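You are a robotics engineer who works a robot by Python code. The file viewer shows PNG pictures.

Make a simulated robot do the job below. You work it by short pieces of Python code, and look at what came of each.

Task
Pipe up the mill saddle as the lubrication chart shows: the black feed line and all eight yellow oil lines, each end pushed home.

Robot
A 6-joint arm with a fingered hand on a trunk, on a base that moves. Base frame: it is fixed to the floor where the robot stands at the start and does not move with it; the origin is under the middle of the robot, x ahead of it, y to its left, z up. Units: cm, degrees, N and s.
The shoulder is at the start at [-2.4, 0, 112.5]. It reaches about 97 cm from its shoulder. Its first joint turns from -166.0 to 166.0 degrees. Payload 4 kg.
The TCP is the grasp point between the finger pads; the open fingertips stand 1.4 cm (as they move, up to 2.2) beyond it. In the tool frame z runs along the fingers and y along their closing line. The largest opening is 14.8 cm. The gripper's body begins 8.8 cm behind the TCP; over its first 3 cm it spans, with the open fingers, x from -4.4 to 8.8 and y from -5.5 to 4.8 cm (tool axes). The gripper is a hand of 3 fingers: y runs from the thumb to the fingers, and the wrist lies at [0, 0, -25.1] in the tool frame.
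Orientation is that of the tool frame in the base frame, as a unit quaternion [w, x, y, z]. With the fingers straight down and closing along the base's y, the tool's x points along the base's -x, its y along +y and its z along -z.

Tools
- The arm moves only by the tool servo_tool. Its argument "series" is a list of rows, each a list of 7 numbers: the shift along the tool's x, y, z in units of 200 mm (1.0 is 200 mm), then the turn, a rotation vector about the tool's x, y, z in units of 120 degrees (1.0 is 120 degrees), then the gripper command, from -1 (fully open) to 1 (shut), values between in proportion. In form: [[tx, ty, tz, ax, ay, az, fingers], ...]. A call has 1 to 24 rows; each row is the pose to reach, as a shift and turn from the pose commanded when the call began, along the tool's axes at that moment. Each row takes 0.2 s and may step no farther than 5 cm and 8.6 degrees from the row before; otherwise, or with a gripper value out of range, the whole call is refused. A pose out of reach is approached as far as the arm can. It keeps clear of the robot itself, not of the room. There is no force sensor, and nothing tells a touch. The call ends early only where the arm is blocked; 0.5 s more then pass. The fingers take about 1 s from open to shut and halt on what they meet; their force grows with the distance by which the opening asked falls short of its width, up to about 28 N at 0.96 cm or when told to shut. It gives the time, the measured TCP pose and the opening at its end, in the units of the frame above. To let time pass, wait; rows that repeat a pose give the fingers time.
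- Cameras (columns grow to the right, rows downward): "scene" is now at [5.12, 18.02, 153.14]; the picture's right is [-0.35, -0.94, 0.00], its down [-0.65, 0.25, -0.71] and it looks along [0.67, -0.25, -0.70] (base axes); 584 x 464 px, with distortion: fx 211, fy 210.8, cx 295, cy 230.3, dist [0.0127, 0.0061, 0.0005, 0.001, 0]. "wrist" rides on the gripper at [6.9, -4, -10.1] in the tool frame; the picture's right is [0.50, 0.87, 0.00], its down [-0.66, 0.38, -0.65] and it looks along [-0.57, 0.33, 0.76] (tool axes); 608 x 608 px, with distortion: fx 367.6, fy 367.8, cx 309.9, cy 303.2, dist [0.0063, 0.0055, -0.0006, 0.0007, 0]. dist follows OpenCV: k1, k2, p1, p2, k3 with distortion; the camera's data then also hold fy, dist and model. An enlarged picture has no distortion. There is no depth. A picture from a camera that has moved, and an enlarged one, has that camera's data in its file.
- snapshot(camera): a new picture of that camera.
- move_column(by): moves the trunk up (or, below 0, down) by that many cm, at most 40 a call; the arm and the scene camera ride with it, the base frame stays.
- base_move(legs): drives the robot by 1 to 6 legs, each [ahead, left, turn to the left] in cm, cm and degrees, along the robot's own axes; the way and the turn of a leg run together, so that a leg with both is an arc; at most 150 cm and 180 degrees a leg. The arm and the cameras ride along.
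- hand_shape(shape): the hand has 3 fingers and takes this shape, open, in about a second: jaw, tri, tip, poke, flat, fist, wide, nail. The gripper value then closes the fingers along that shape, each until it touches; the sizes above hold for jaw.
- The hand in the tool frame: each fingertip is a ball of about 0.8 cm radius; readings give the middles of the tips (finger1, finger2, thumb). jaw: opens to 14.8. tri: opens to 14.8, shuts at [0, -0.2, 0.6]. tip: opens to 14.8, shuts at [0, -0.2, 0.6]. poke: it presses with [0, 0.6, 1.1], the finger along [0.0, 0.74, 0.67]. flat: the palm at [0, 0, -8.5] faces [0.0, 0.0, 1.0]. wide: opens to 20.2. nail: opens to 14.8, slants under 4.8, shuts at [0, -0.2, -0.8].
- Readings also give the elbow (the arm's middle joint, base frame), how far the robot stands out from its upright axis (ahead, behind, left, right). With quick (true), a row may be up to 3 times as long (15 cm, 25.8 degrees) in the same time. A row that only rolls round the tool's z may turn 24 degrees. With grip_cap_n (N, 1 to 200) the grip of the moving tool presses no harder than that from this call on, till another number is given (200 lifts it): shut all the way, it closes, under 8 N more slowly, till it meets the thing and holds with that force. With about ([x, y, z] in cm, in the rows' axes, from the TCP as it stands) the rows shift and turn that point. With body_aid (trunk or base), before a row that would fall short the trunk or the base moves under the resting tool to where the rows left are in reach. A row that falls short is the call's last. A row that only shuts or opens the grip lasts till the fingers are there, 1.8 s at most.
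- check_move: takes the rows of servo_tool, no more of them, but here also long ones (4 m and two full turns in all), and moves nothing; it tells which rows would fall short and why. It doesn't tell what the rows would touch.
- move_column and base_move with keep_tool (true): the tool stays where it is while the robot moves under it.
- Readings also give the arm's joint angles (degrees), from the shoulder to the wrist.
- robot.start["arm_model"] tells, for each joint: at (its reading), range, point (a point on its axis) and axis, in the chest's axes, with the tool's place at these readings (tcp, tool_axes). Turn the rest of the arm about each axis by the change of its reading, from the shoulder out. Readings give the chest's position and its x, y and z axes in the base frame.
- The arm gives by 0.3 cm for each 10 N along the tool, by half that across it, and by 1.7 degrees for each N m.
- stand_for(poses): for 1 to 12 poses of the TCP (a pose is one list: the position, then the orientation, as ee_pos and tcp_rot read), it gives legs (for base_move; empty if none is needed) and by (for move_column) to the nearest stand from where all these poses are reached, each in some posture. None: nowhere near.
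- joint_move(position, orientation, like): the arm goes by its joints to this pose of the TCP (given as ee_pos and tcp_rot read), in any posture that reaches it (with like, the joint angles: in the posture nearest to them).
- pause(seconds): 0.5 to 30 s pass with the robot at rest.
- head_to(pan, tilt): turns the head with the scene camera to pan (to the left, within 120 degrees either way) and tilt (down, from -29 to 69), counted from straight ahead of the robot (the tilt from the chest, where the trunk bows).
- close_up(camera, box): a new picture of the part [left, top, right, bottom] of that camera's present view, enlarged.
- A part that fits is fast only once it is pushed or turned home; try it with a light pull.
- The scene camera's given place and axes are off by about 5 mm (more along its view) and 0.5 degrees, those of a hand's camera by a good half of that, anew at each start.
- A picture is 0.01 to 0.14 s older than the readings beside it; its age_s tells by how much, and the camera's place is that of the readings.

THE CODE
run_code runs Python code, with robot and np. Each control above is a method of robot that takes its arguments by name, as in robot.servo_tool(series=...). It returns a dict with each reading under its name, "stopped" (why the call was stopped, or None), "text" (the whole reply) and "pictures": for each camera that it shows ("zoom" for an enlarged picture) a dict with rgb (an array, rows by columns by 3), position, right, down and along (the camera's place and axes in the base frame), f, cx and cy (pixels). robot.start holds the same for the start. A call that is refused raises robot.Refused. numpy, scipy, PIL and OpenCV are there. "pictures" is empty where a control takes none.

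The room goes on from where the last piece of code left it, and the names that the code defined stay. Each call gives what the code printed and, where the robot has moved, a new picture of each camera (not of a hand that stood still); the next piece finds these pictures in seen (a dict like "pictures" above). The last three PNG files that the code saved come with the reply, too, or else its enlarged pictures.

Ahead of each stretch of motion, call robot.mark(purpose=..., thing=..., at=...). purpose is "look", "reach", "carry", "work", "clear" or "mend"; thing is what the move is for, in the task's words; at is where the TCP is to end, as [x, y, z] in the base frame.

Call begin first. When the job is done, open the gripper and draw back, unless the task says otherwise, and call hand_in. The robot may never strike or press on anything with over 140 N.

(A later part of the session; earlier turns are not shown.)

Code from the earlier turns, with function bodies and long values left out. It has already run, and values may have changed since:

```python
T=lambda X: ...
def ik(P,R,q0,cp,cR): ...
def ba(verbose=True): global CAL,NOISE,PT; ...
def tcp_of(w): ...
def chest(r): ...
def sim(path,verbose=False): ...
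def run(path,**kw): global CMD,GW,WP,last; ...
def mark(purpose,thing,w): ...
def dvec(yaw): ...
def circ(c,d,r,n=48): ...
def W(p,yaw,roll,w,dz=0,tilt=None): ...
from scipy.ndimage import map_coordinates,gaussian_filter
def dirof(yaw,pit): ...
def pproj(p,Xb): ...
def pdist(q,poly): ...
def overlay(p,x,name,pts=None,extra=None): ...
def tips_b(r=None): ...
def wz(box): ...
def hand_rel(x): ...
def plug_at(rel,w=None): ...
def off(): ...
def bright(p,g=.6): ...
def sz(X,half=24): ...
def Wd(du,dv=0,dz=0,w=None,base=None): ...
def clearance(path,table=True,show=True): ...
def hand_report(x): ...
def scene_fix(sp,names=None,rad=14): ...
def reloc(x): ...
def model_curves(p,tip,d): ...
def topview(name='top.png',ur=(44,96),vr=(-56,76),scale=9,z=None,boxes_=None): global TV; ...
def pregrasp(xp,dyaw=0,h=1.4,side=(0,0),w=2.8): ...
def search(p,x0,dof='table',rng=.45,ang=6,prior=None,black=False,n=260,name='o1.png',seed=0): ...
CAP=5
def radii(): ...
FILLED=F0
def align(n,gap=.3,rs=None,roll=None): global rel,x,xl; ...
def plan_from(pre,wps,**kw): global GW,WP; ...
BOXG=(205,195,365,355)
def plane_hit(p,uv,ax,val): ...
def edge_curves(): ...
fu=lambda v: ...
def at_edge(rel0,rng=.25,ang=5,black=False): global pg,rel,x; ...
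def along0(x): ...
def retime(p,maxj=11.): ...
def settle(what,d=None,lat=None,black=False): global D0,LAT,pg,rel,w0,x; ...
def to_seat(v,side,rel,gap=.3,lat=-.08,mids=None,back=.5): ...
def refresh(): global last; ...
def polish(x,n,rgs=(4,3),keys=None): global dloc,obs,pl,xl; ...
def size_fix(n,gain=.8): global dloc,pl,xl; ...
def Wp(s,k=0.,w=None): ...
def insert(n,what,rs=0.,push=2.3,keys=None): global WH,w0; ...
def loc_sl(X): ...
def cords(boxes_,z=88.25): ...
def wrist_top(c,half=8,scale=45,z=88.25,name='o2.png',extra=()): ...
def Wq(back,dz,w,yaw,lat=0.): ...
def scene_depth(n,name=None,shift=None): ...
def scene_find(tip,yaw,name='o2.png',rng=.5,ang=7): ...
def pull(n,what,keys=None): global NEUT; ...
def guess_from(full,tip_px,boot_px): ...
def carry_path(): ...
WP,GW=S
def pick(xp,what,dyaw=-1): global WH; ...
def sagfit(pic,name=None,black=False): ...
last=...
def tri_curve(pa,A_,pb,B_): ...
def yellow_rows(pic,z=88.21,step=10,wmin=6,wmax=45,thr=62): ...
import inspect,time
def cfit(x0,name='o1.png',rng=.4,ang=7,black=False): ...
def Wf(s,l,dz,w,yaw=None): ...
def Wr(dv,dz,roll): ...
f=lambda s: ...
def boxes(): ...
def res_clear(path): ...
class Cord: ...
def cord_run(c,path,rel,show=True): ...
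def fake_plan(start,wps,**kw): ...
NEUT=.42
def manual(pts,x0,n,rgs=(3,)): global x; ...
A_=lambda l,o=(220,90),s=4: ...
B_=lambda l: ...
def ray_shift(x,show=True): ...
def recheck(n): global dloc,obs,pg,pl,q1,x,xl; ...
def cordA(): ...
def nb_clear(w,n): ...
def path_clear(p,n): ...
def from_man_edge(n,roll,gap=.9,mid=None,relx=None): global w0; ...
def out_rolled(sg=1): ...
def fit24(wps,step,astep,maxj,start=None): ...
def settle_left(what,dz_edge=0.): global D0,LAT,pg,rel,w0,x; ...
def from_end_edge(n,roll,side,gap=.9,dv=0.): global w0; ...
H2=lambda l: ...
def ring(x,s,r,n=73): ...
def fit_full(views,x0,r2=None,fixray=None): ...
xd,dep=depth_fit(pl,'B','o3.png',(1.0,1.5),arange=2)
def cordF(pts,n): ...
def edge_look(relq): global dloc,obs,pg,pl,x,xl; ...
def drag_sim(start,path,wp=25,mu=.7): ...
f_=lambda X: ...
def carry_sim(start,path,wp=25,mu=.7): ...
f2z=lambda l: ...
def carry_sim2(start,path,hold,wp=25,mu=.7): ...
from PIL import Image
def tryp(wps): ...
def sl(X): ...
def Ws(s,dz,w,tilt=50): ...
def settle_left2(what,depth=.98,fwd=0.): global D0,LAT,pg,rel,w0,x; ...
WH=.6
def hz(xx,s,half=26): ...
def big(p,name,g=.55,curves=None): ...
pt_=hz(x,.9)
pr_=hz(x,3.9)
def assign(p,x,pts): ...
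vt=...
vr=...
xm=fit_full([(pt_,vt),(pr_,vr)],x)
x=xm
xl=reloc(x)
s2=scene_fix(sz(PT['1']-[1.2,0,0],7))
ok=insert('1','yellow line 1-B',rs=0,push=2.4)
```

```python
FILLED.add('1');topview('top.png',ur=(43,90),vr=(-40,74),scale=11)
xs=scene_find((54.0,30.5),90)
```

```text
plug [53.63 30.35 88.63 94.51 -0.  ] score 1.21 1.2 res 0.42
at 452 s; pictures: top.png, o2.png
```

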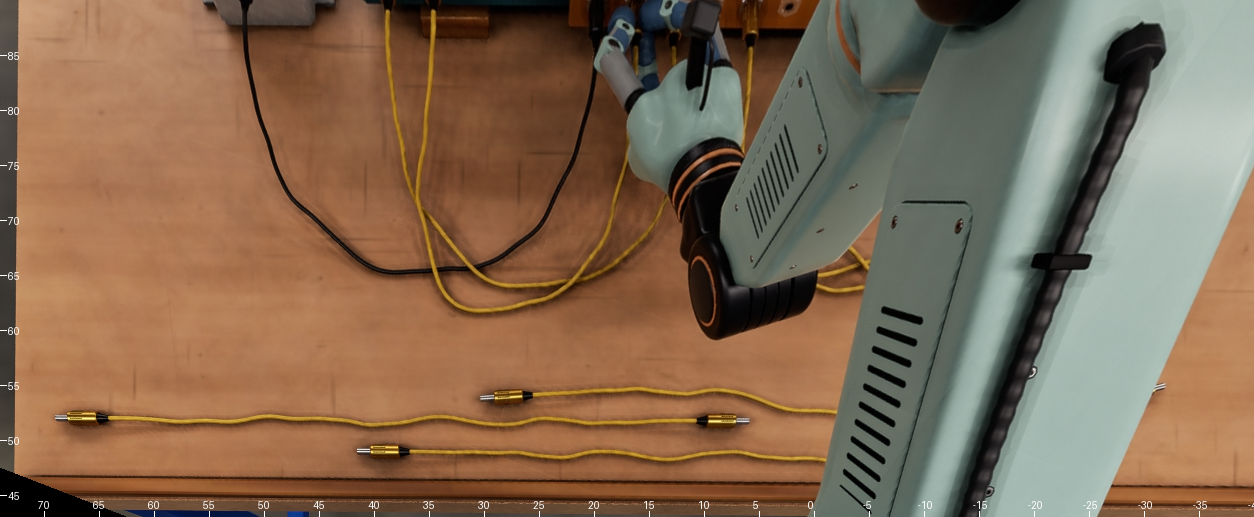

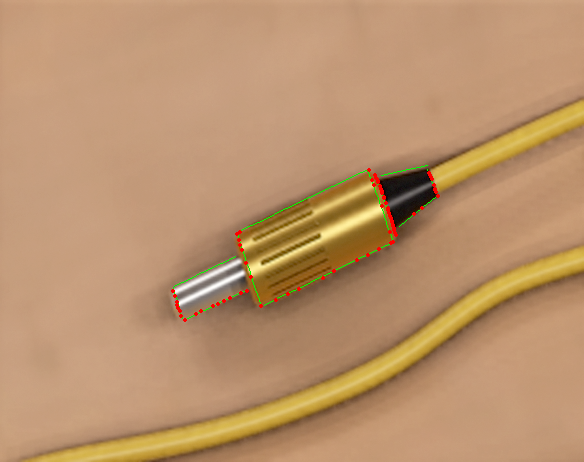

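```python
def cord_cross(p,c,nrm,half=1.2,z=88.24):
    """centre of the yellow cord on a cut through c along nrm (bench plane)"""
    s=np.arange(-half,half,.01);X=np.c_[c[0]+s*nrm[0],c[1]+s*nrm[1],np.full(len(s),z)];q=pproj(p,X)
    if q.min()<1 or q[:,0].max()>p['rgb'].shape[1]-2 or q[:,1].max()>p['rgb'].shape[0]-2: return None
    col=np.array([map_coordinates(p['rgb'][...,ch].astype(float),[q[:,1],q[:,0]],order=1) for ch in range(3)]);m=(col[1]-col[2])/(col[0]+8)>.36
    m=np.convolve(m,np.ones(15),'same')>3;idx=np.flatnonzero(m)
    if not len(idx): return None
    runs=np.split(idx,np.flatnonzero(np.diff(idx)>1)+1);r=min(runs,key=lambda r:abs(s[r].mean()))
    return X[r].mean(0)[:2],len(r)*.01
sp6=sz(np.array([51.5,27,88.3]),20)
for v in np.arange(21,35,1.):
    a=cord_cross(sp6,(51.7,v),(1,0),.9);b=cord_cross(sp6,(48.8,v),(1,0),.9)
    print(v,None if a is None else (a[0][0].round(2),round(a[1],2)),None if b is None else (b[0][0].round(2),round(b[1],2)))
gp=xs[:3]-3.2*dvec(xs[3]);print(gp)
for t in(42,46):
    w=np.r_[gp[:2],88.5,xs[3],t,0,2.]
    for q0 in([0,30,0,140,-100,-60,100],[0,30,0,140,100,60,-100],last['joint angles']):
        q,e=ik(*tcp_of(w),q0,*chest(last));print(t,q.round(0),round(e,2))
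print([(j.get('range')) for j in robot.start['arm_model']['joints']] if 'joints' in robot.start['arm_model'] else robot.start['arm_model'])
```

```text
21.0 (np.float64(51.62), 0.51) (np.float64(48.82), 0.52)
22.0 (np.float64(51.79), 0.53) (np.float64(48.57), 0.52)
23.0 (np.float64(51.91), 0.51) (np.float64(48.45), 0.52)
24.0 (np.float64(51.97), 0.52) (np.float64(48.52), 0.49)
25.0 (np.float64(51.98), 0.52) (np.float64(48.6), 0.5)
26.0 (np.float64(51.78), 0.53) (np.float64(48.76), 0.52)
27.0 (np.float64(51.54), 0.53) (np.float64(48.91), 0.5)
28.0 (np.float64(51.45), 0.52) (np.float64(48.9), 0.5)
29.0 (np.float64(51.46), 0.52) (np.float64(48.87), 0.51)
30.0 (np.float64(51.53), 0.5) (np.float64(48.91), 0.52)
31.0 (np.float64(51.69), 0.51) None
32.0 (np.float64(51.89), 0.52) None
33.0 (np.float64(52.06), 0.51) None
34.0 (np.float64(52.14), 0.51) None
[53.879 27.163 88.629]
42 [  -3.   25.    0.  139. -100.  -42.   72.] 0.0
42 [  -3.   25.    0.  139.   80.   42. -108.] 0.0
42 [  -3.   25.    0.  139. -100.  -42.   72.] 0.0
46 [ -1.  28.   0. 139. -99. -47.  68.] 0.0
46 [  -1.   28.    0.  139.   81.   47. -112.] 0.0
46 [ -1.  28.   0. 139. -99. -47.  68.] 0.0
{'at': [2.0, -9.62, 0.0, 105.25, 0.27, 76.76, -92.05], 'range': [[-164.0, 164.0], [-84.0, 118.0], [0.0, 0.0], [2.0, 147.0], [-164.0, 164.0], [-115.0, 115.0], [-172.0, 172.0]], 'point': [[3.0, 0.0, -16.75], [3.0, 0.0, 0.0], [1.12, 0.07, 11.07], [0.49, 0.09, 37.55], [11.87, -0.31, 40.25], [35.24, -1.13, 37.94], [36.17, -1.13, 31.0]], 'axis': [[0.0, 0.0, -1.0], [0.0349, 0.9994, 0.0], [0.0, 0.0, 0.0], [0.0349, 0.9994, 0.0], [0.9946, -0.0348, -0.0982], [0.0354, 0.9994, 0.0047], [0.1325, 0.0, -0.9912]], 'slides': [False, False, False, False, False, False, False], 'tcp': [38.56, -1.13, 13.09], 'tool_axes': [[-0.9912, 0.0, -0.1325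], [0.0, 1.0, 0.0], [0.1325, 0.0, -0.9912]]}
at 452 s; pictures: 1564_zoom.png
```

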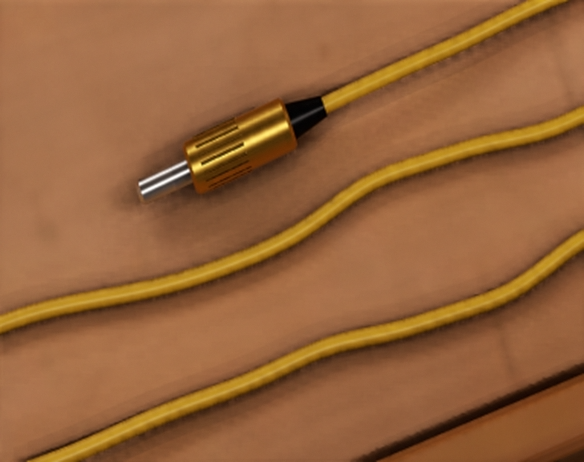

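```python
def exit_rolled(sg=1):
    pre,(c,d,e)=out_rolled(sg);c0=pre[-1]+(c-pre[-1])*.55;c1=Wd(NEUT-2.85,-.9*sg,1.2,w=2.25);c1[4]-=2
    return np.array([pre[0],pre[1],c,c1]),[d,e]
TILT=43.;APIN=3.25
hov=pregrasp(xs,dyaw=-1,h=1.4,w=2.6);pre,wps=exit_rolled()
m2=np.array([66,24,99.5,48,52,17,2.6]);m3=hov+[2.4,-.8,4.0,-12,1,2,0]
p=plan_from(pre,[*wps,m2,m3,hov],step=4.2,astep=7.8);p=retime(p,15);print(sim(p));clearance(p[1:]);path_clear(p[1:10],'1');print(p.round(1))
```

```text
{'n': 22, 'err': np.float64(0.0), 'maxstep': np.float64(10.8), 'j6': (-78, -44), 'j4': 141, 'end': array([  -2.,   23.,    0.,  140., -101.,  -44.,   74.])}
clear {'manifold': (0.57, 'f1', 0), 'table': (1.02, 'f2', 0), 'plug2': (0.2, 'f1', 0), 'plugIN': (0.59, 'th', 0), 'plug1': (-0.03, 'th', 0)}
neighbours {'2plug': (0.2, 'f1', 0), '2cord': (-0.65, 'f2', 1), 'INplug': (0.55, 'th', 0)}
[[ 82.3  17.6  93.3  -1.4  67.2  54.    1.6]
 [ 82.2  17.6  93.4  -1.4  67.2  54.    2.1]
 [ 80.3  17.2  93.7  -1.4  67.2  54.    2.2]
 [ 79.5  16.7  94.5  -1.4  65.2  54.    2.2]
 [ 79.1  16.6  95.9  -1.4  63.   54.    2.3]
 [ 78.4  16.6  99.   -1.4  59.1  48.8   2.5]
 [ 77.5  16.7 100.3  -1.2  56.7  41.5   2.6]
 [ 75.8  17.5 100.3   2.9  55.4  35.8   2.6]
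 [ 74.3  18.6 100.2   9.1  54.8  31.9   2.6]
 [ 72.9  19.7 100.1  15.9  54.3  28.9   2.6]
 [ 71.4  20.8 100.   22.9  53.9  26.3   2.6]
 [ 70.   21.8  99.9  30.1  53.6  23.8   2.6]
 [ 68.5  22.8  99.8  37.2  53.1  21.4   2.6]
 [ 67.   23.6  99.6  44.1  52.5  18.7   2.6]
 [ 65.2  24.2  99.4  50.8  51.5  15.6   2.6]
 [ 63.3  24.7  98.8  57.2  50.   12.3   2.6]
 [ 61.4  25.2  97.8  63.5  48.2   9.    2.6]
 [ 59.4  25.6  96.6  70.1  46.3   5.9   2.6]
 [ 57.4  26.   95.1  77.   44.7   3.3   2.6]
 [ 55.7  26.5  93.3  84.3  43.7   1.4   2.6]
 [ 54.3  27.   90.9  91.1  43.1   0.3   2.6]
 [ 53.9  27.1  90.   93.5  43.    0.    2.6]]
at 452 s; pictures: none, as the robot has not moved
```

```python
mark('clear','yellow line 1-B',p[5]);run(p[:2],grip_cap_n=5)
mark('reach','yellow line 7-C: first plug',hov);run(p[2:],grip_cap_n=5);time.sleep(.4)
pg=wz(BOXG);xp=search(pg,xs);print((xp-xs).round(2))
pw_=wz((150,120,450,420));Image.fromarray(bright(pw_,.8)['rgb']).save('o2.png')
for v in np.arange(25,35,1.):
    a=cord_cross(pw_,(51.7,v),(1,0),.9);print(v,None if a is None else (a[0][0].round(2),round(a[1],2)))
```

```text
t 452.9 pinch [82.27 17.61 93.27] err [ 0.08  0.04 -0.09] rot [-0.16  0.18 -0.07] w 2.27 [[1.73, 0.98, 0.62], [-1.68, 0.88, 0.62], [0.03, -1.94, 0.58]] q [-1.0, 41.6, 0.0, 129.3, -16.4, -75.1, 116.4]
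t 457.4 pinch [53.72 27.02 89.93] err [-0.16 -0.09 -0.09] rot [-0.16 -0.01  0.23] w 2.52 [[1.82, 1.13, 0.62], [-1.81, 0.98, 0.64], [-0.01, -2.14, 0.53]] q [-2.8, 23.0, 0.0, 140.2, -100.8, -43.4, 73.4]
plug [53.51 30.25 88.63 94.7   0.  ] score 1.09 1.09 res 0.6
[-0.11 -0.1   0.    0.19  0.  ]
25.0 None
26.0 None
27.0 None
28.0 (np.float64(51.23), 0.26)
29.0 (np.float64(51.37), 0.5)
30.0 (np.float64(51.44), 0.51)
31.0 (np.float64(51.6), 0.52)
32.0 (np.float64(51.78), 0.5)
33.0 (np.float64(51.94), 0.5)
34.0 (np.float64(51.98), 0.51)
at 457 s; pictures: scene, wrist, o1.png, o2.png
```

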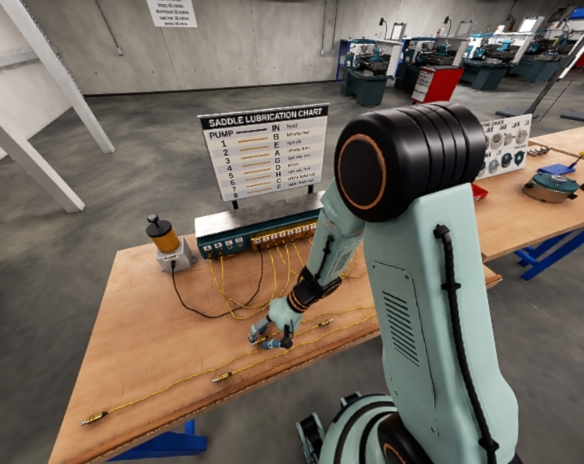

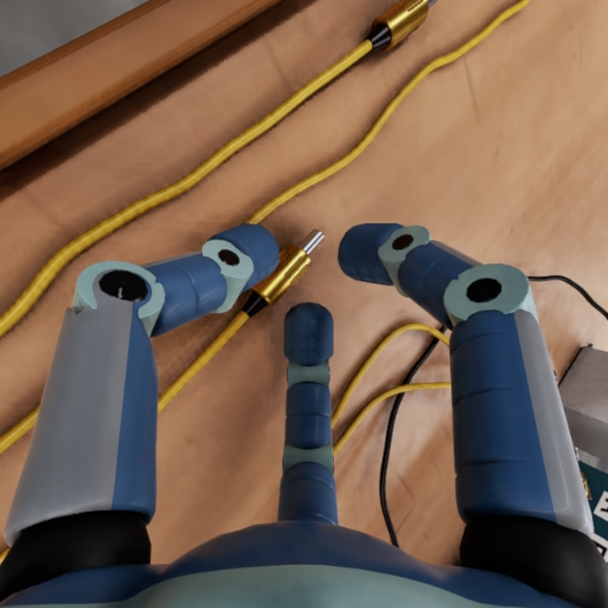

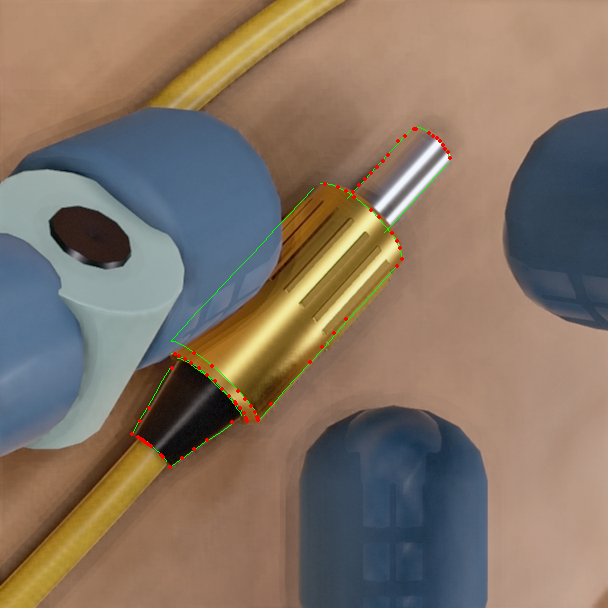

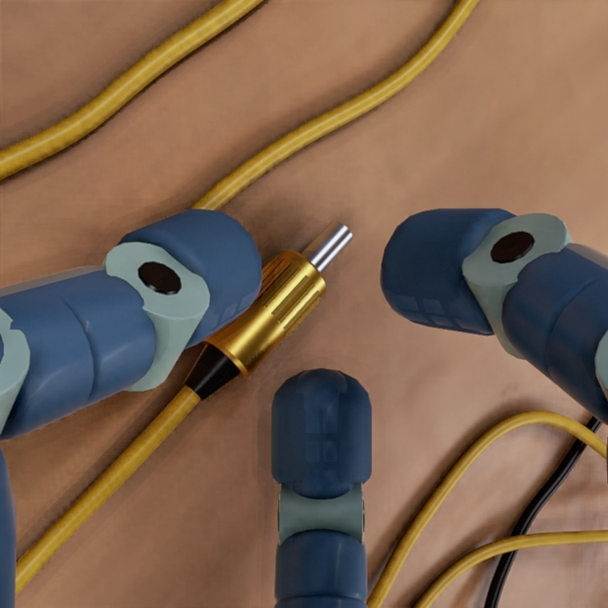

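```python
def pick2(xp,what,dyaw=-1,z=88.36):
    global WH
    WH=1.0;o=off()*np.array([.6,.6,0]);gp=xp[:3]-APIN*dvec(xp[3])-o;gp[2]=z;yaw=xp[3]+dyaw
    mark('reach',what,W(gp,yaw,0,WH))
    run([W(gp,yaw,0,2.3,1.0),W(gp,yaw,0,2.1,.5),W(gp,yaw,0,2.0,.2),W(gp,yaw,0,WH,.05),W(gp,yaw,0,WH,0)],grip_cap_n=CAP);print('radii',radii(),tips_b().round(2).tolist())
pick2(xp,'yellow line 7-C: first plug');time.sleep(.2)
pg=wz(BOXG);x=cfit(xp,rng=.3,ang=5);print(hand_rel(x))
s2=sz(xp[:3]-3*dvec(xp[3]),10);overlay(bright(s2,.7),xp,'o2.png')
pw_=wz((150,120,450,420))
for v in np.arange(27,35,1.):
    a=cord_cross(pw_,(51.7,v),(1,0),.9);print(v,None if a is None else (a[0][0].round(2),round(a[1],2)))
```

```text
t 458.7 pinch [53.71 26.92 88.59] err [-0.15 -0.13  0.23] rot [-0.19  0.28 -0.02] w 1.93 [[1.0, 0.62, 0.3], [-1.24, 0.94, 0.42], [0.03, -1.18, 0.36]] q [-2.4, 25.7, 0.0, 139.7, -98.9, -43.2, 70.5]
radii [1.18 1.56 1.18] [[53.67, 28.26, 90.17], [55.14, 27.13, 88.86], [52.68, 26.96, 88.95]]
plug [53.48 30.31 88.72 97.04  0.1 ] score 0.95 0.94 res 0.48
centred [53.51 30.33 88.66 97.04  0.1 ]
f1 [2.08 0.1  1.51] | f2 [ 3.38 -1.23  0.21] | th [3.25 1.24 0.28] rel tilt 42.7 rel yaw 3.4
(array([1.489, 0.807, 2.804]), array([0.664, 0.316, 0.678]))
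27.0 (np.float64(51.44), 0.25)
28.0 (np.float64(51.48), 0.52)
29.0 (np.float64(51.5), 0.51)
30.0 (np.float64(51.59), 0.5)
31.0 (np.float64(51.74), 0.51)
32.0 (np.float64(51.94), 0.5)
33.0 (np.float64(52.11), 0.5)
34.0 None
at 459 s; pictures: scene, wrist, o1.png, o2.png
```

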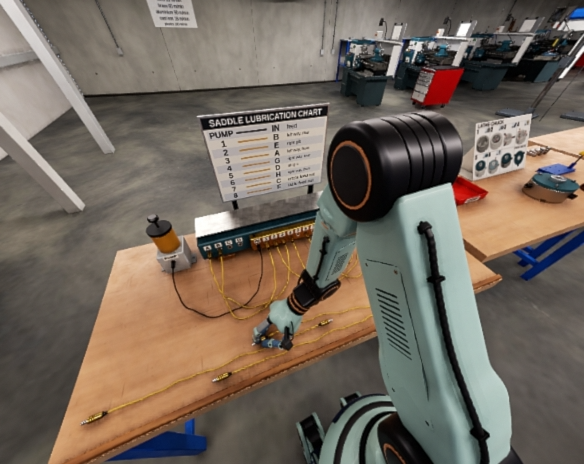

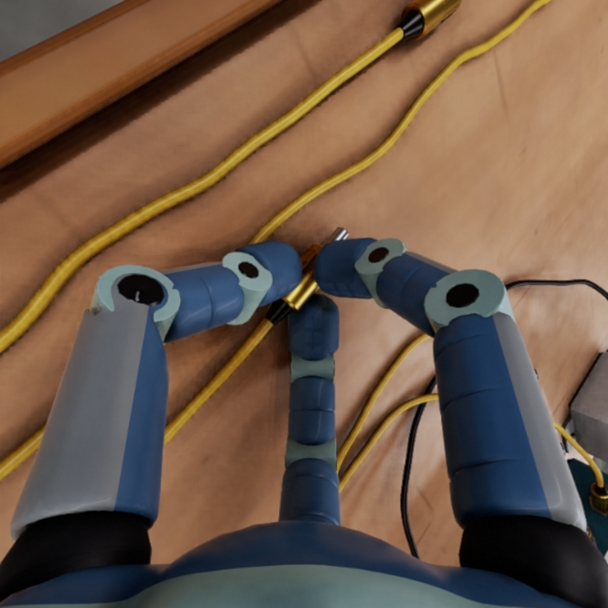

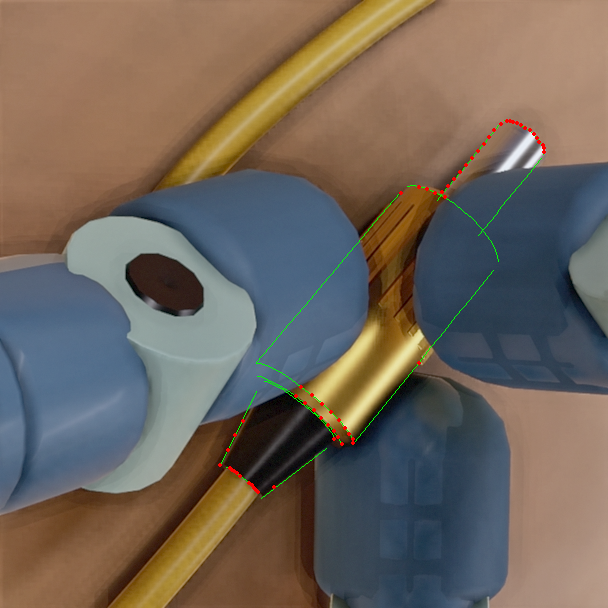

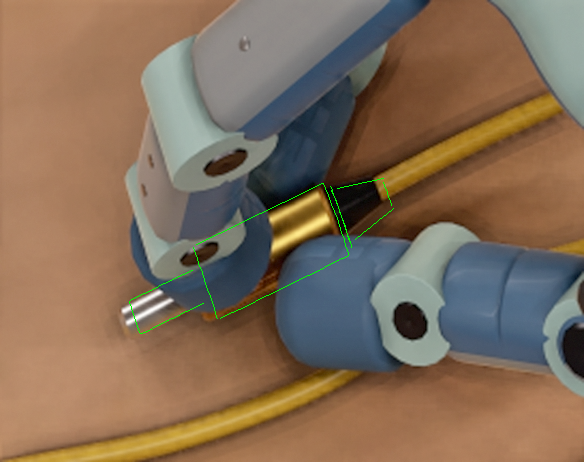

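```python
relq=hand_rel(x);a=np.r_[WP,WH];dl=np.array([51.48,27.7])-(x[:3]-3.3*dirof(*x[3:]))[:2]
def Wh(f,z,dy): w=a.copy();w[:2]+=dl*f;w[2]=z;w[3]+=dy;return w
rows=[Wh(0,89.1,0),Wh(.25,89.7,-2),Wh(.75,89.75,-5),Wh(1,89.55,-6),Wh(1,89.2,-6)]
mark('work','yellow line 7-C: settle plug in the grip',rows[-1]);run(rows,grip_cap_n=5);print(radii(),tips_b().round(2).tolist())
pg=wz(BOXG);x=cfit(plug_at(relq),rng=.35,ang=10);print(hand_rel(x),(x[:3]-3.3*dirof(*x[3:])).round(2))
s2=sz(x[:3]-3*dvec(x[3]),10);overlay(bright(s2,.7),None,'o2.png')
pw_=wz((150,120,450,420))
for v in np.arange(27,35,1.):
    a_=cord_cross(pw_,(51.7,v),(1,0),.9);print(v,None if a_ is None else (a_[0][0].round(2),round(a_[1],2)))
```

```text
t 460.4 pinch [51.5  27.55 89.29] err [ 0.06 -0.14  0.09] rot [-0.02 -0.07  0.07] w 1.6 [[1.01, 0.56, 0.39], [-1.25, 0.84, 0.46], [0.0, -1.3, 0.49]] q [-3.9, 22.9, 0.0, 146.8, -86.7, -42.3, 63.8]
[1.15 1.51 1.3 ] [[51.53, 28.93, 90.8], [52.86, 27.59, 89.51], [50.38, 27.72, 89.5]]
plug [51.61 31.   88.96 87.79 -1.78] score 0.92 0.92 res 0.5
centred [51.75 31.08 88.73 87.79 -1.78]
f1 [2.22 0.13 2.  ] | f2 [ 3.46 -1.24  0.67] | th [3.43 1.24 0.66] rel tilt 44.8 rel yaw 0.0
(array([1.113, 0.8  , 3.301]), array([0.615, 0.354, 0.704])) [51.63 27.78 88.84]
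27.0 None
28.0 (np.float64(52.26), 0.67)
29.0 (np.float64(52.0), 0.13)
30.0 (np.float64(51.36), 0.31)
31.0 (np.float64(51.58), 0.42)
32.0 (np.float64(51.83), 0.53)
33.0 (np.float64(52.01), 0.52)
34.0 (np.float64(52.1), 0.53)
at 460 s; pictures: scene, wrist, o1.png, o2.png
```

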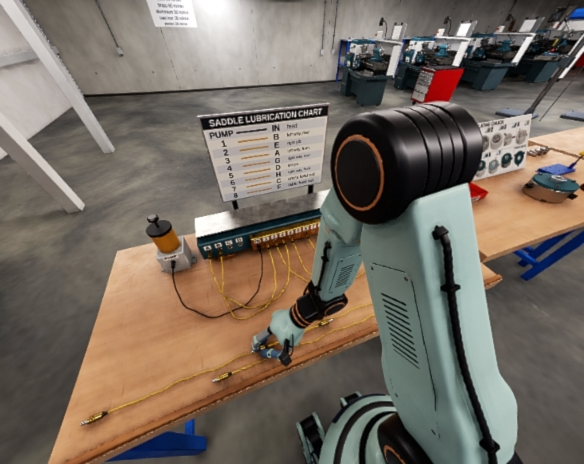

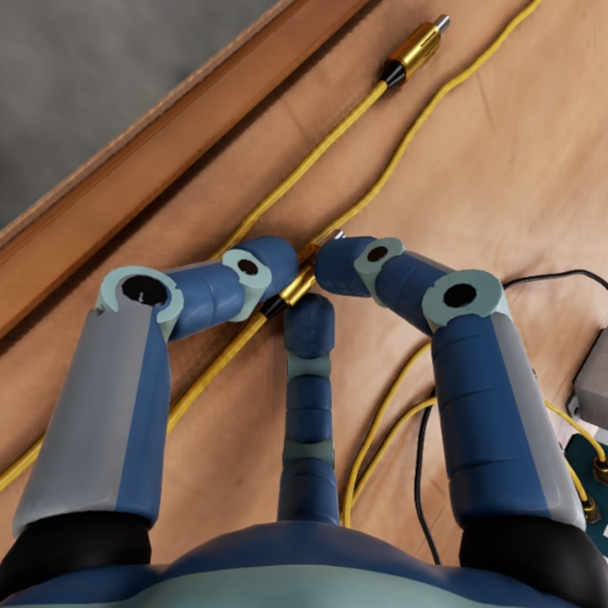

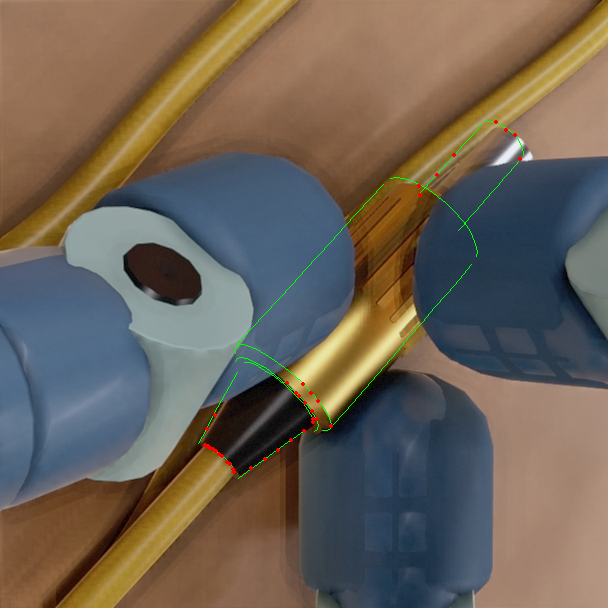

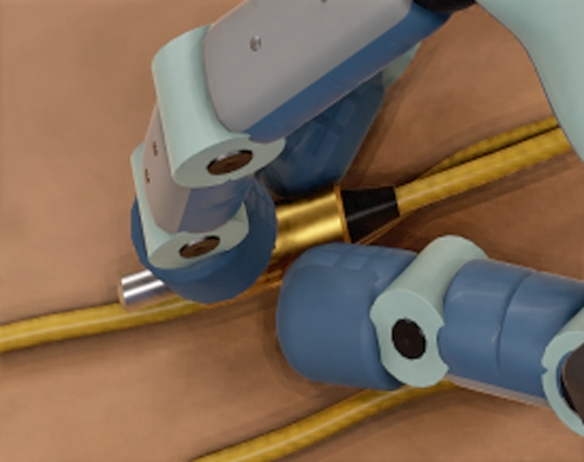

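```python
s2=sz(x[:3]-2.5*dvec(x[3]),7);y=np.array([51.8,31.1,89.1,88,0.])
ys=search(s2,y,'free',rng=.2,ang=4,name=None,n=400)
for zz in (89.05,89.15):
    o_=T(s2['position']);m=ys[:3]-2.5*dirof(*ys[3:]);r=(m-o_)/np.linalg.norm(m-o_);yy=ys.copy();yy[:3]+=r*(zz-m[2])/r[2];print(zz,yy.round(2),(yy[:3]-3.3*dirof(*yy[3:])).round(2),r.round(2))
overlay(bright(s2,.7),yy,'o2.png')
sp6=sz(np.array([51.5,27,88.3]),20)
print([(v,None if (a_:=cord_cross(sp6,(51.7,v),(1,0),.9)) is None else a_[0][0].round(2)) for v in (21.,22.,23.,31.5,32.,33.,34.)])
print(last['text'])
```

```text
plug [51.66 31.08 89.16 86.94  0.27] score 1.02 1.02 res 0.31
89.05 [51.69 31.08 89.06 86.94  0.27] [51.52 27.79 89.05] [ 0.31  0.03 -0.95]
89.15 [51.66 31.08 89.16 86.94  0.27] [51.49 27.78 89.15] [ 0.31  0.03 -0.95]
[(21.0, None), (22.0, None), (23.0, None), (31.5, np.float64(51.77)), (32.0, np.float64(51.87)), (33.0, np.float64(52.05)), (34.0, np.float64(52.15))]
t: 460.4
ee_pos: [58.06, 7.51, 90.3]
tcp_rot: [-0.115, 0.618, 0.696, 0.348]
width: 1.6
shape: tip
fingertips: [[1.01, 0.56, 0.39], [-1.25, 0.84, 0.46], [0.0, -1.3, 0.49]]
joint angles: [-3.9, 22.9, 0.0, 146.8, -86.7, -42.3, 63.8]
elbow: [46.04, -6.8, 142.9]
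joints allow a turn about the tool's z of: [100.0, -230.0]
trunk travel left (down, up): [-27.5, 4.2]
robot x, y, heading: [26.95, -1.12, -21.0]
stands out: [31.3, 27.8, 35.7, 26.0]
chest position: [21.98, 1.1, 112.82]
chest axes: [[0.925, -0.3561, -0.1323], [0.3593, 0.9332, 0.0], [0.1234, -0.0475, 0.9912]]
head pan, tilt: [-20.7, 44.4]
at 460 s; pictures: o2.png
```

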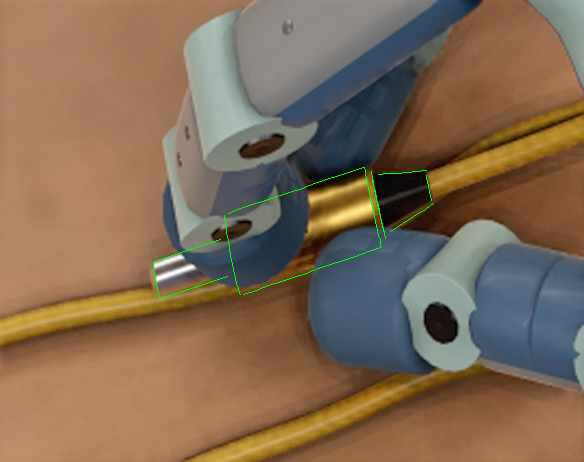

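```python
w0=np.r_[WP,WH]
run([Wd(0,0,-.35),Wd(0,.05,-.65),Wd(0,.08,-.82)],grip_cap_n=1);print(radii(),tips_b().round(2).tolist());time.sleep(.5)
pg=wz(BOXG);x=cfit(yy,rng=.3,ang=6);print(hand_rel(x),(x[:3]-3.3*dirof(*x[3:])).round(2))
s2=sz(x[:3]-2.5*dvec(x[3]),7);ys=search(s2,yy,'free',rng=.2,ang=4,name='o2.png',n=400)
```

```text
t 461.4 pinch [51.41 27.61 88.73] err [-0.02 -0.16  0.35] rot [ 0.15 -0.05  0.17] w 1.46 [[1.1, 0.5, 0.45], [-1.19, 1.0, 0.56], [0.01, -1.18, 0.45]] q [-4.0, 24.2, 0.0, 146.8, -85.3, -42.5, 62.0]
[1.21 1.55 1.18] [[51.35, 29.07, 90.23], [52.88, 27.82, 88.97], [50.39, 27.8, 89.01]]
plug [51.33 31.15 88.95 92.32  0.53] score 0.92 0.93 res 0.59
centred [51.52 31.26 88.67 92.32  0.53]
f1 [2.17 0.25 1.59] | f2 [ 3.49 -1.23  0.33] | th [3.4  1.26 0.38] rel tilt 42.6 rel yaw 4.5
(array([1.5  , 0.859, 3.059]), array([0.674, 0.3  , 0.675])) [51.65 27.96 88.64]
plug [51.49 31.29 89.22 90.48  2.23] score 0.97 0.97 res 0.16
at 461 s; pictures: scene, wrist, o1.png, o2.png
```

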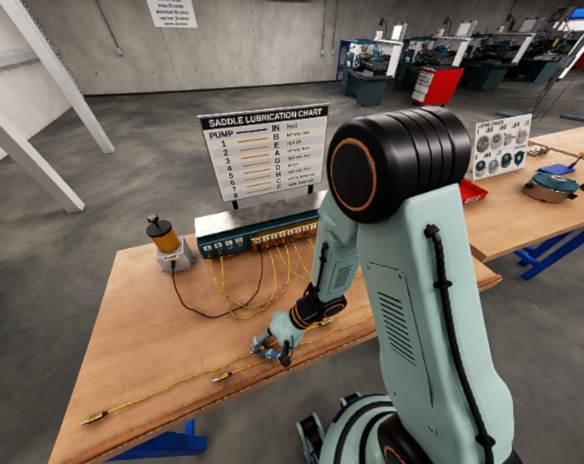

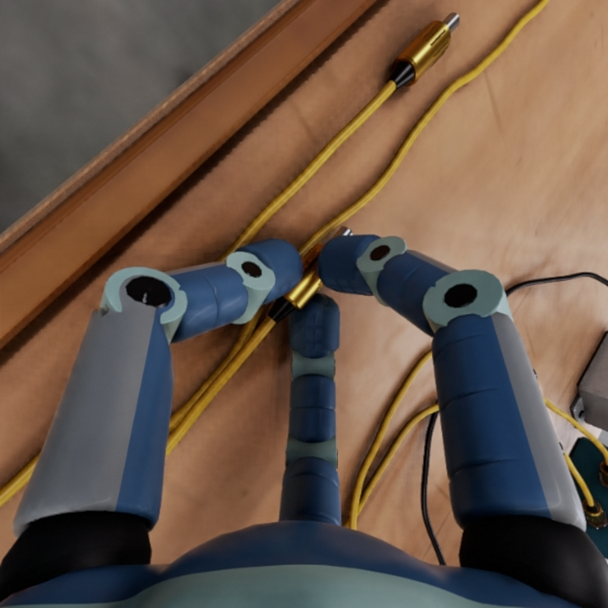

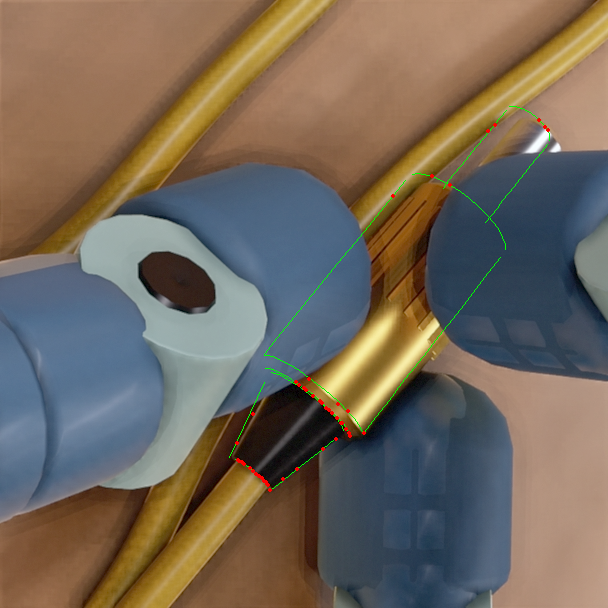

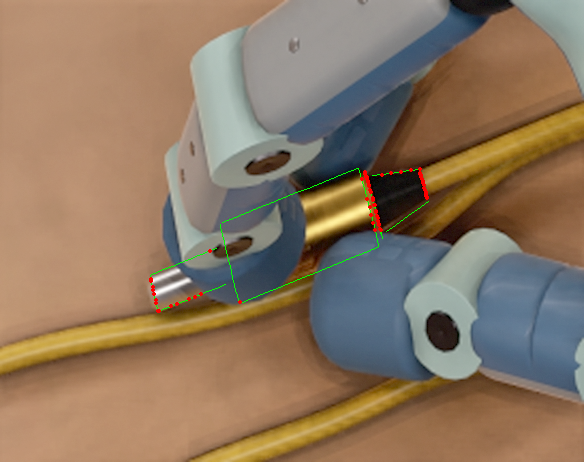

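```python
sp6=sz(np.array([51.5,33,88.3]),22)
print([(v,None if (a_:=cord_cross(sp6,(51.6,v),(1,0),1.)) is None else float(a_[0][0].round(2))) for v in np.arange(30,43,1.)])
print([(v,None if (a_:=cord_cross(sp6,(48.8,v),(1,0),.9)) is None else float(a_[0][0].round(2))) for v in np.arange(28,37,1.)])
Image.fromarray(sp6['rgb']).resize((1168,928)).save('a.png')
for w in([51.4,31.5,88.5,105,43,0,1],[51.9,33,88.5,108,43,0,1],[51.4,31.5,88.5,95,43,0,1]): print(sim([w]))
```

```text
[(np.float64(30.0), 50.98), (np.float64(31.0), 51.22), (np.float64(32.0), 51.44), (np.float64(33.0), 51.63), (np.float64(34.0), 51.73), (np.float64(35.0), 51.71), (np.float64(36.0), 51.58), (np.float64(37.0), 51.42), (np.float64(38.0), 51.34), (np.float64(39.0), 51.32), (np.float64(40.0), 51.29), (np.float64(41.0), None), (np.float64(42.0), None)]
[(np.float64(28.0), 48.89), (np.float64(29.0), 48.87), (np.float64(30.0), 48.91), (np.float64(31.0), 48.94), (np.float64(32.0), 48.93), (np.float64(33.0), 48.92), (np.float64(34.0), 48.96), (np.float64(35.0), 48.99), (np.float64(36.0), 49.0)]
{'n': 1, 'err': np.float64(0.0), 'maxstep': np.float64(18.6), 'j6': (-43, -43), 'j4': 137, 'end': array([ -11.,   27.,    0.,  137., -104.,  -43.,   73.])}
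{'n': 1, 'err': np.float64(0.0), 'maxstep': np.float64(21.5), 'j6': (-43, -43), 'j4': 134, 'end': array([ -13.,   28.,    0.,  134., -107.,  -43.,   76.])}
{'n': 1, 'err': np.float64(0.0), 'maxstep': np.float64(7.1), 'j6': (-41, -41), 'j4': 142, 'end': array([-11.,  26.,   0., 142., -89., -41.,  67.])}
at 461 s; pictures: a.png
```

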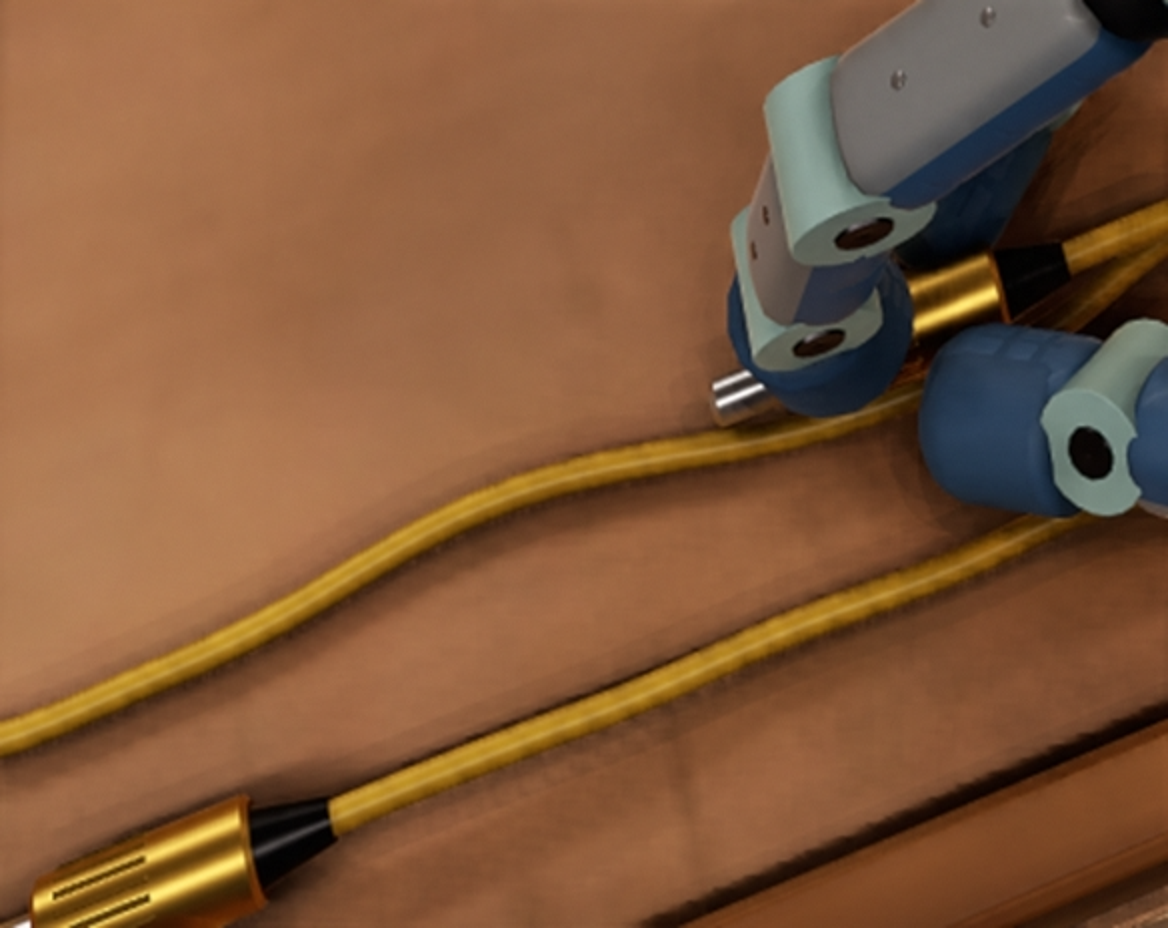

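```python
relq=hand_rel(np.array([51.58,31.26,88.65,91,0]));a=np.r_[WP,WH];dl=np.array([51.42,31.5])-np.array([51.63,27.95])
rows=[Wh(0,88.6,0),Wh(.08,89.3,2),Wh(.45,89.75,8),Wh(.85,89.7,14),Wh(1,89.15,16)];print(sim(rows))
mark('mend','yellow line 7-C: settle plug in the grip',rows[-1]);run(rows,grip_cap_n=5);print(radii(),tips_b().round(2).tolist())
pg=wz(BOXG);x=cfit(plug_at(relq),rng=.35,ang=10);print(hand_rel(x),(x[:3]-3.3*dirof(*x[3:])).round(2))
s2=sz(x[:3]-2.5*dvec(x[3]),9);ys=search(s2,x,'free',rng=.3,ang=5,name='o2.png',n=400)
```

```text
{'n': 5, 'err': np.float64(0.0), 'maxstep': np.float64(7.2), 'j6': (-43, -42), 'j4': 147, 'end': array([ -11.,   25.,    0.,  138., -103.,  -43.,   73.])}
t 462.9 pinch [51.31 31.14 89.15] err [ 0.08 -0.18  0.  ] rot [-0.08 -0.25  0.17] w 1.2 [[0.87, 0.52, 0.41], [-1.14, 0.89, 0.55], [0.06, -1.31, 0.57]] q [-10.6, 25.1, 0.0, 138.4, -103.1, -42.8, 73.1]
[1.01 1.45 1.31] [[51.01, 32.4, 90.55], [52.55, 31.71, 89.39], [50.12, 31.08, 89.33]]
plug [ 50.31  34.63  89.08 106.22  -1.61] score 1.01 1.02 res 0.67
centred [ 50.38  34.71  88.94 106.22  -1.61]
f1 [2.43 0.04 1.54] | f2 [ 3.5  -1.24  0.35] | th [3.42 1.26 0.3 ] rel tilt 44.5 rel yaw 2.4
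(array([1.421, 0.795, 3.189]), array([0.638, 0.321, 0.7  ])) [51.3  31.54 89.03]
plug [ 50.2   34.73  89.31 105.93  -0.72] score 1.05 1.05 res 0.24
at 463 s; pictures: scene, wrist, o1.png, o2.png
```

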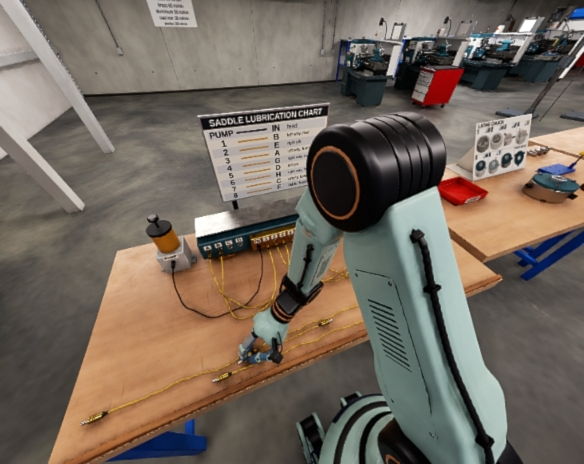

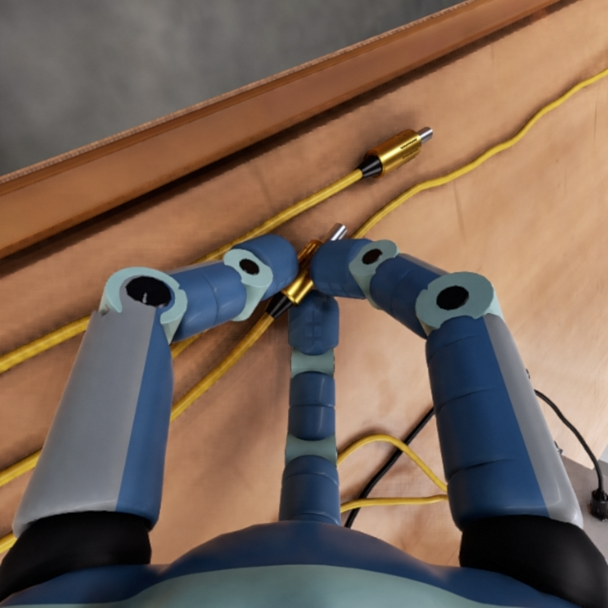

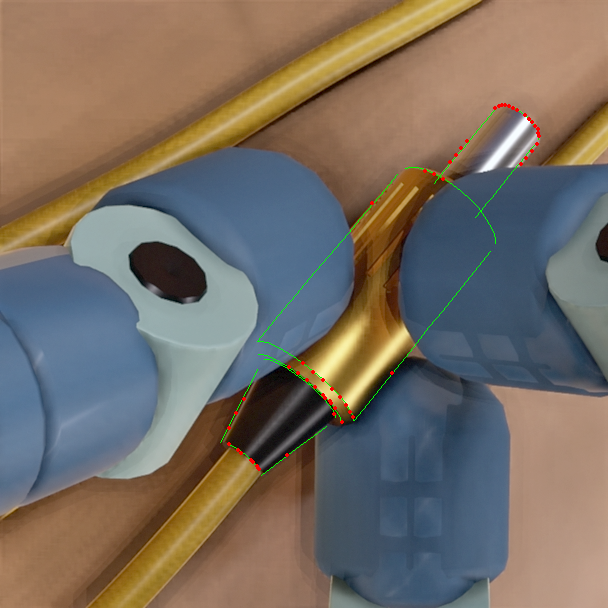

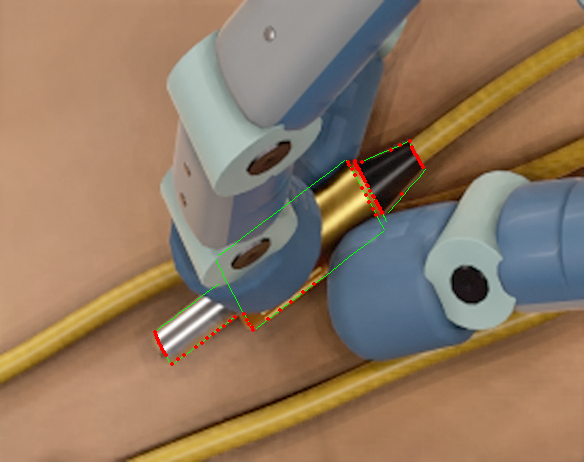

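```python
o_=T(s2['position']);m=ys[:3]-3*dirof(*ys[3:]);r=(m-o_)/np.linalg.norm(m-o_);y=ys.copy();y[:3]+=r*(89.1-m[2])/r[2];print(y.round(2))
d=dvec(y[3]);l=np.array([-d[1],d[0],0])
print([sl(plane_hit(s2,uv,2,88.24)).tolist() for uv in[(0,371),(90,309),(165,274),(400,199),(440,189),(560,153)]])
print([sl(plane_hit(s2,uv,2,88.24)).tolist() for uv in[(200,450),(380,374),(520,330)]])
print([sl(t).tolist() for t in tips_b()])
```

```text
[ 50.28  34.75  89.06 105.93  -0.72]
[[-2.29, -1.6, 88.24], [-0.71, -1.53, 88.24], [0.53, -1.25, 88.24], [4.23, 0.13, 88.24], [4.86, 0.4, 88.24], [6.78, 1.16, 88.24]]
[[-0.16, 1.4, 88.24], [2.7, 2.22, 88.24], [4.87, 3.05, 88.24]]
[[2.46, -0.06, 90.55], [3.55, -1.35, 89.39], [3.49, 1.16, 89.33]]
at 463 s; pictures: none, as the robot has not moved
```

```python
a=np.r_[WP,WH];dl=-.36*l[:2]
rows=[Wh(.3,89.45,1),Wh(1,89.4,4),Wh(1,89.1,4)]
run(rows,grip_cap_n=5);print(radii())
def cord_under(y,sp,pts):
    global d,l
    d=dvec(y[3]);l=np.array([-d[1],d[0],0]);out=[]
    for s,l0 in pts:
        a_=cord_cross(sp,y[:3]-s*d+l0*l,l,.6)
        if a_ is not None: out.append((s,round(float((a_[0]-y[:2])@l[:2]),2),round(a_[1],2)))
    return out
s2=sz(x[:3]-2.5*dvec(x[3]),9);ys=search(s2,plug_at(hand_rel(x)) if False else y+[.1,.05,0,4,0],'free',rng=.3,ang=5,name='o2.png',n=400)
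o_=T(s2['position']);m=ys[:3]-3*dirof(*ys[3:]);r=(m-o_)/np.linalg.norm(m-o_);y=ys.copy();y[:3]+=r*(89.1-m[2])/r[2];print(y.round(2))
print(cord_under(y,s2,[(-1,-1.5),(0,-1.3),(.5,-1.2),(5,.9),(5.5,1.1),(6.5,1.6)]));print([sl(t).tolist() for t in tips_b()])
```

```text
t 463.7 pinch [51.64 31.46 89.03] err [ 0.07  0.05 -0.07] rot [ 0.02 -0.29  0.08] w 1.2 [[0.87, 0.52, 0.41], [-1.14, 0.89, 0.55], [0.06, -1.31, 0.57]] q [-10.9, 26.0, 0.0, 135.8, -108.4, -43.9, 75.3]
[1.01 1.45 1.31]
plug [ 50.3   34.81  89.27 110.15  -0.89] score 1.08 1.08 res 0.29
[ 50.37  34.83  89.05 110.15  -0.89]
[(-1, -1.44, 0.51), (0, -1.25, 0.51), (0.5, -1.12, 0.51)]
[[2.3, -0.1, 90.43], [3.4, -1.38, 89.27], [3.33, 1.12, 89.21]]
at 464 s; pictures: scene, wrist, o2.png
```

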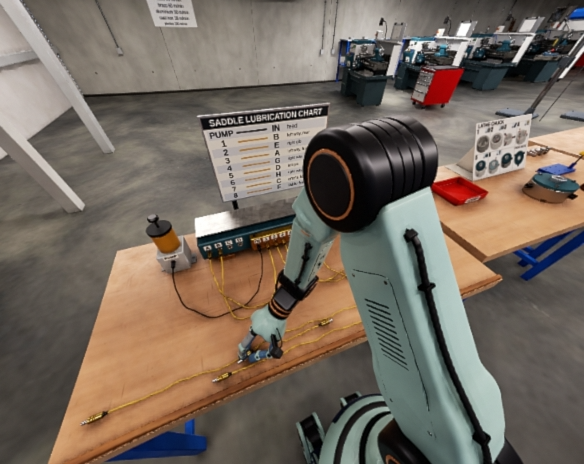

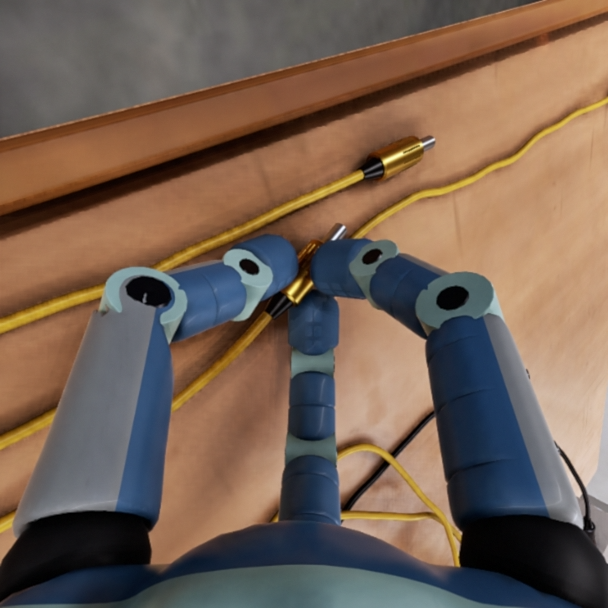

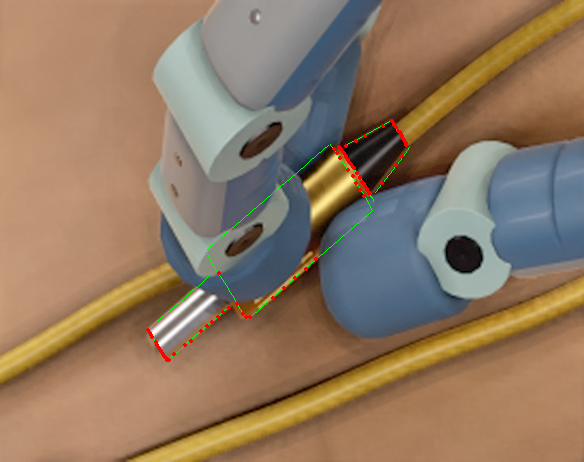

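```python
w0=np.r_[WP,WH]
run([Wd(0,0,-.25),Wd(0,0,-.5),Wd(0,0,-.68)],grip_cap_n=1);print(radii());time.sleep(.5)
pg=wz(BOXG);x=cfit(y,rng=.3,ang=6);print(hand_rel(x),(x[:3]-3.3*dirof(*x[3:])).round(2),tips_b().round(2).tolist())
s2=sz(x[:3]-2.5*dvec(x[3]),9);ys=search(s2,y,'free',rng=.2,ang=4,name='o2.png',n=400)
```

```text
t 464.8 pinch [51.53 31.38 88.75] err [-0.04 -0.03  0.33] rot [ 0.29 -0.03 -0.09] w 1.25 [[1.06, 0.63, 0.43], [-1.0, 0.93, 0.59], [-0.02, -1.18, 0.51]] q [-10.8, 26.8, 0.0, 135.7, -107.9, -44.0, 74.6]
[1.23 1.37 1.18]
plug [ 50.06  34.74  88.91 114.25  -3.06] score 0.96 1.0 res 0.57
centred [ 50.18  34.89  88.65 114.25  -3.06]
f1 [2.39 0.04 1.52] | f2 [ 3.54 -1.13  0.23] | th [3.48 1.2  0.13] rel tilt 46.3 rel yaw 6.6
(array([1.603, 0.79 , 3.208]), array([0.652, 0.243, 0.719])) [51.54 31.89 88.82] [[51.1, 32.78, 90.29], [52.66, 32.14, 89.06], [50.51, 31.25, 88.97]]
plug [ 50.01  34.83  89.11 114.87  -1.67] score 1.08 1.09 res 0.22
at 465 s; pictures: scene, wrist, o1.png, o2.png
```

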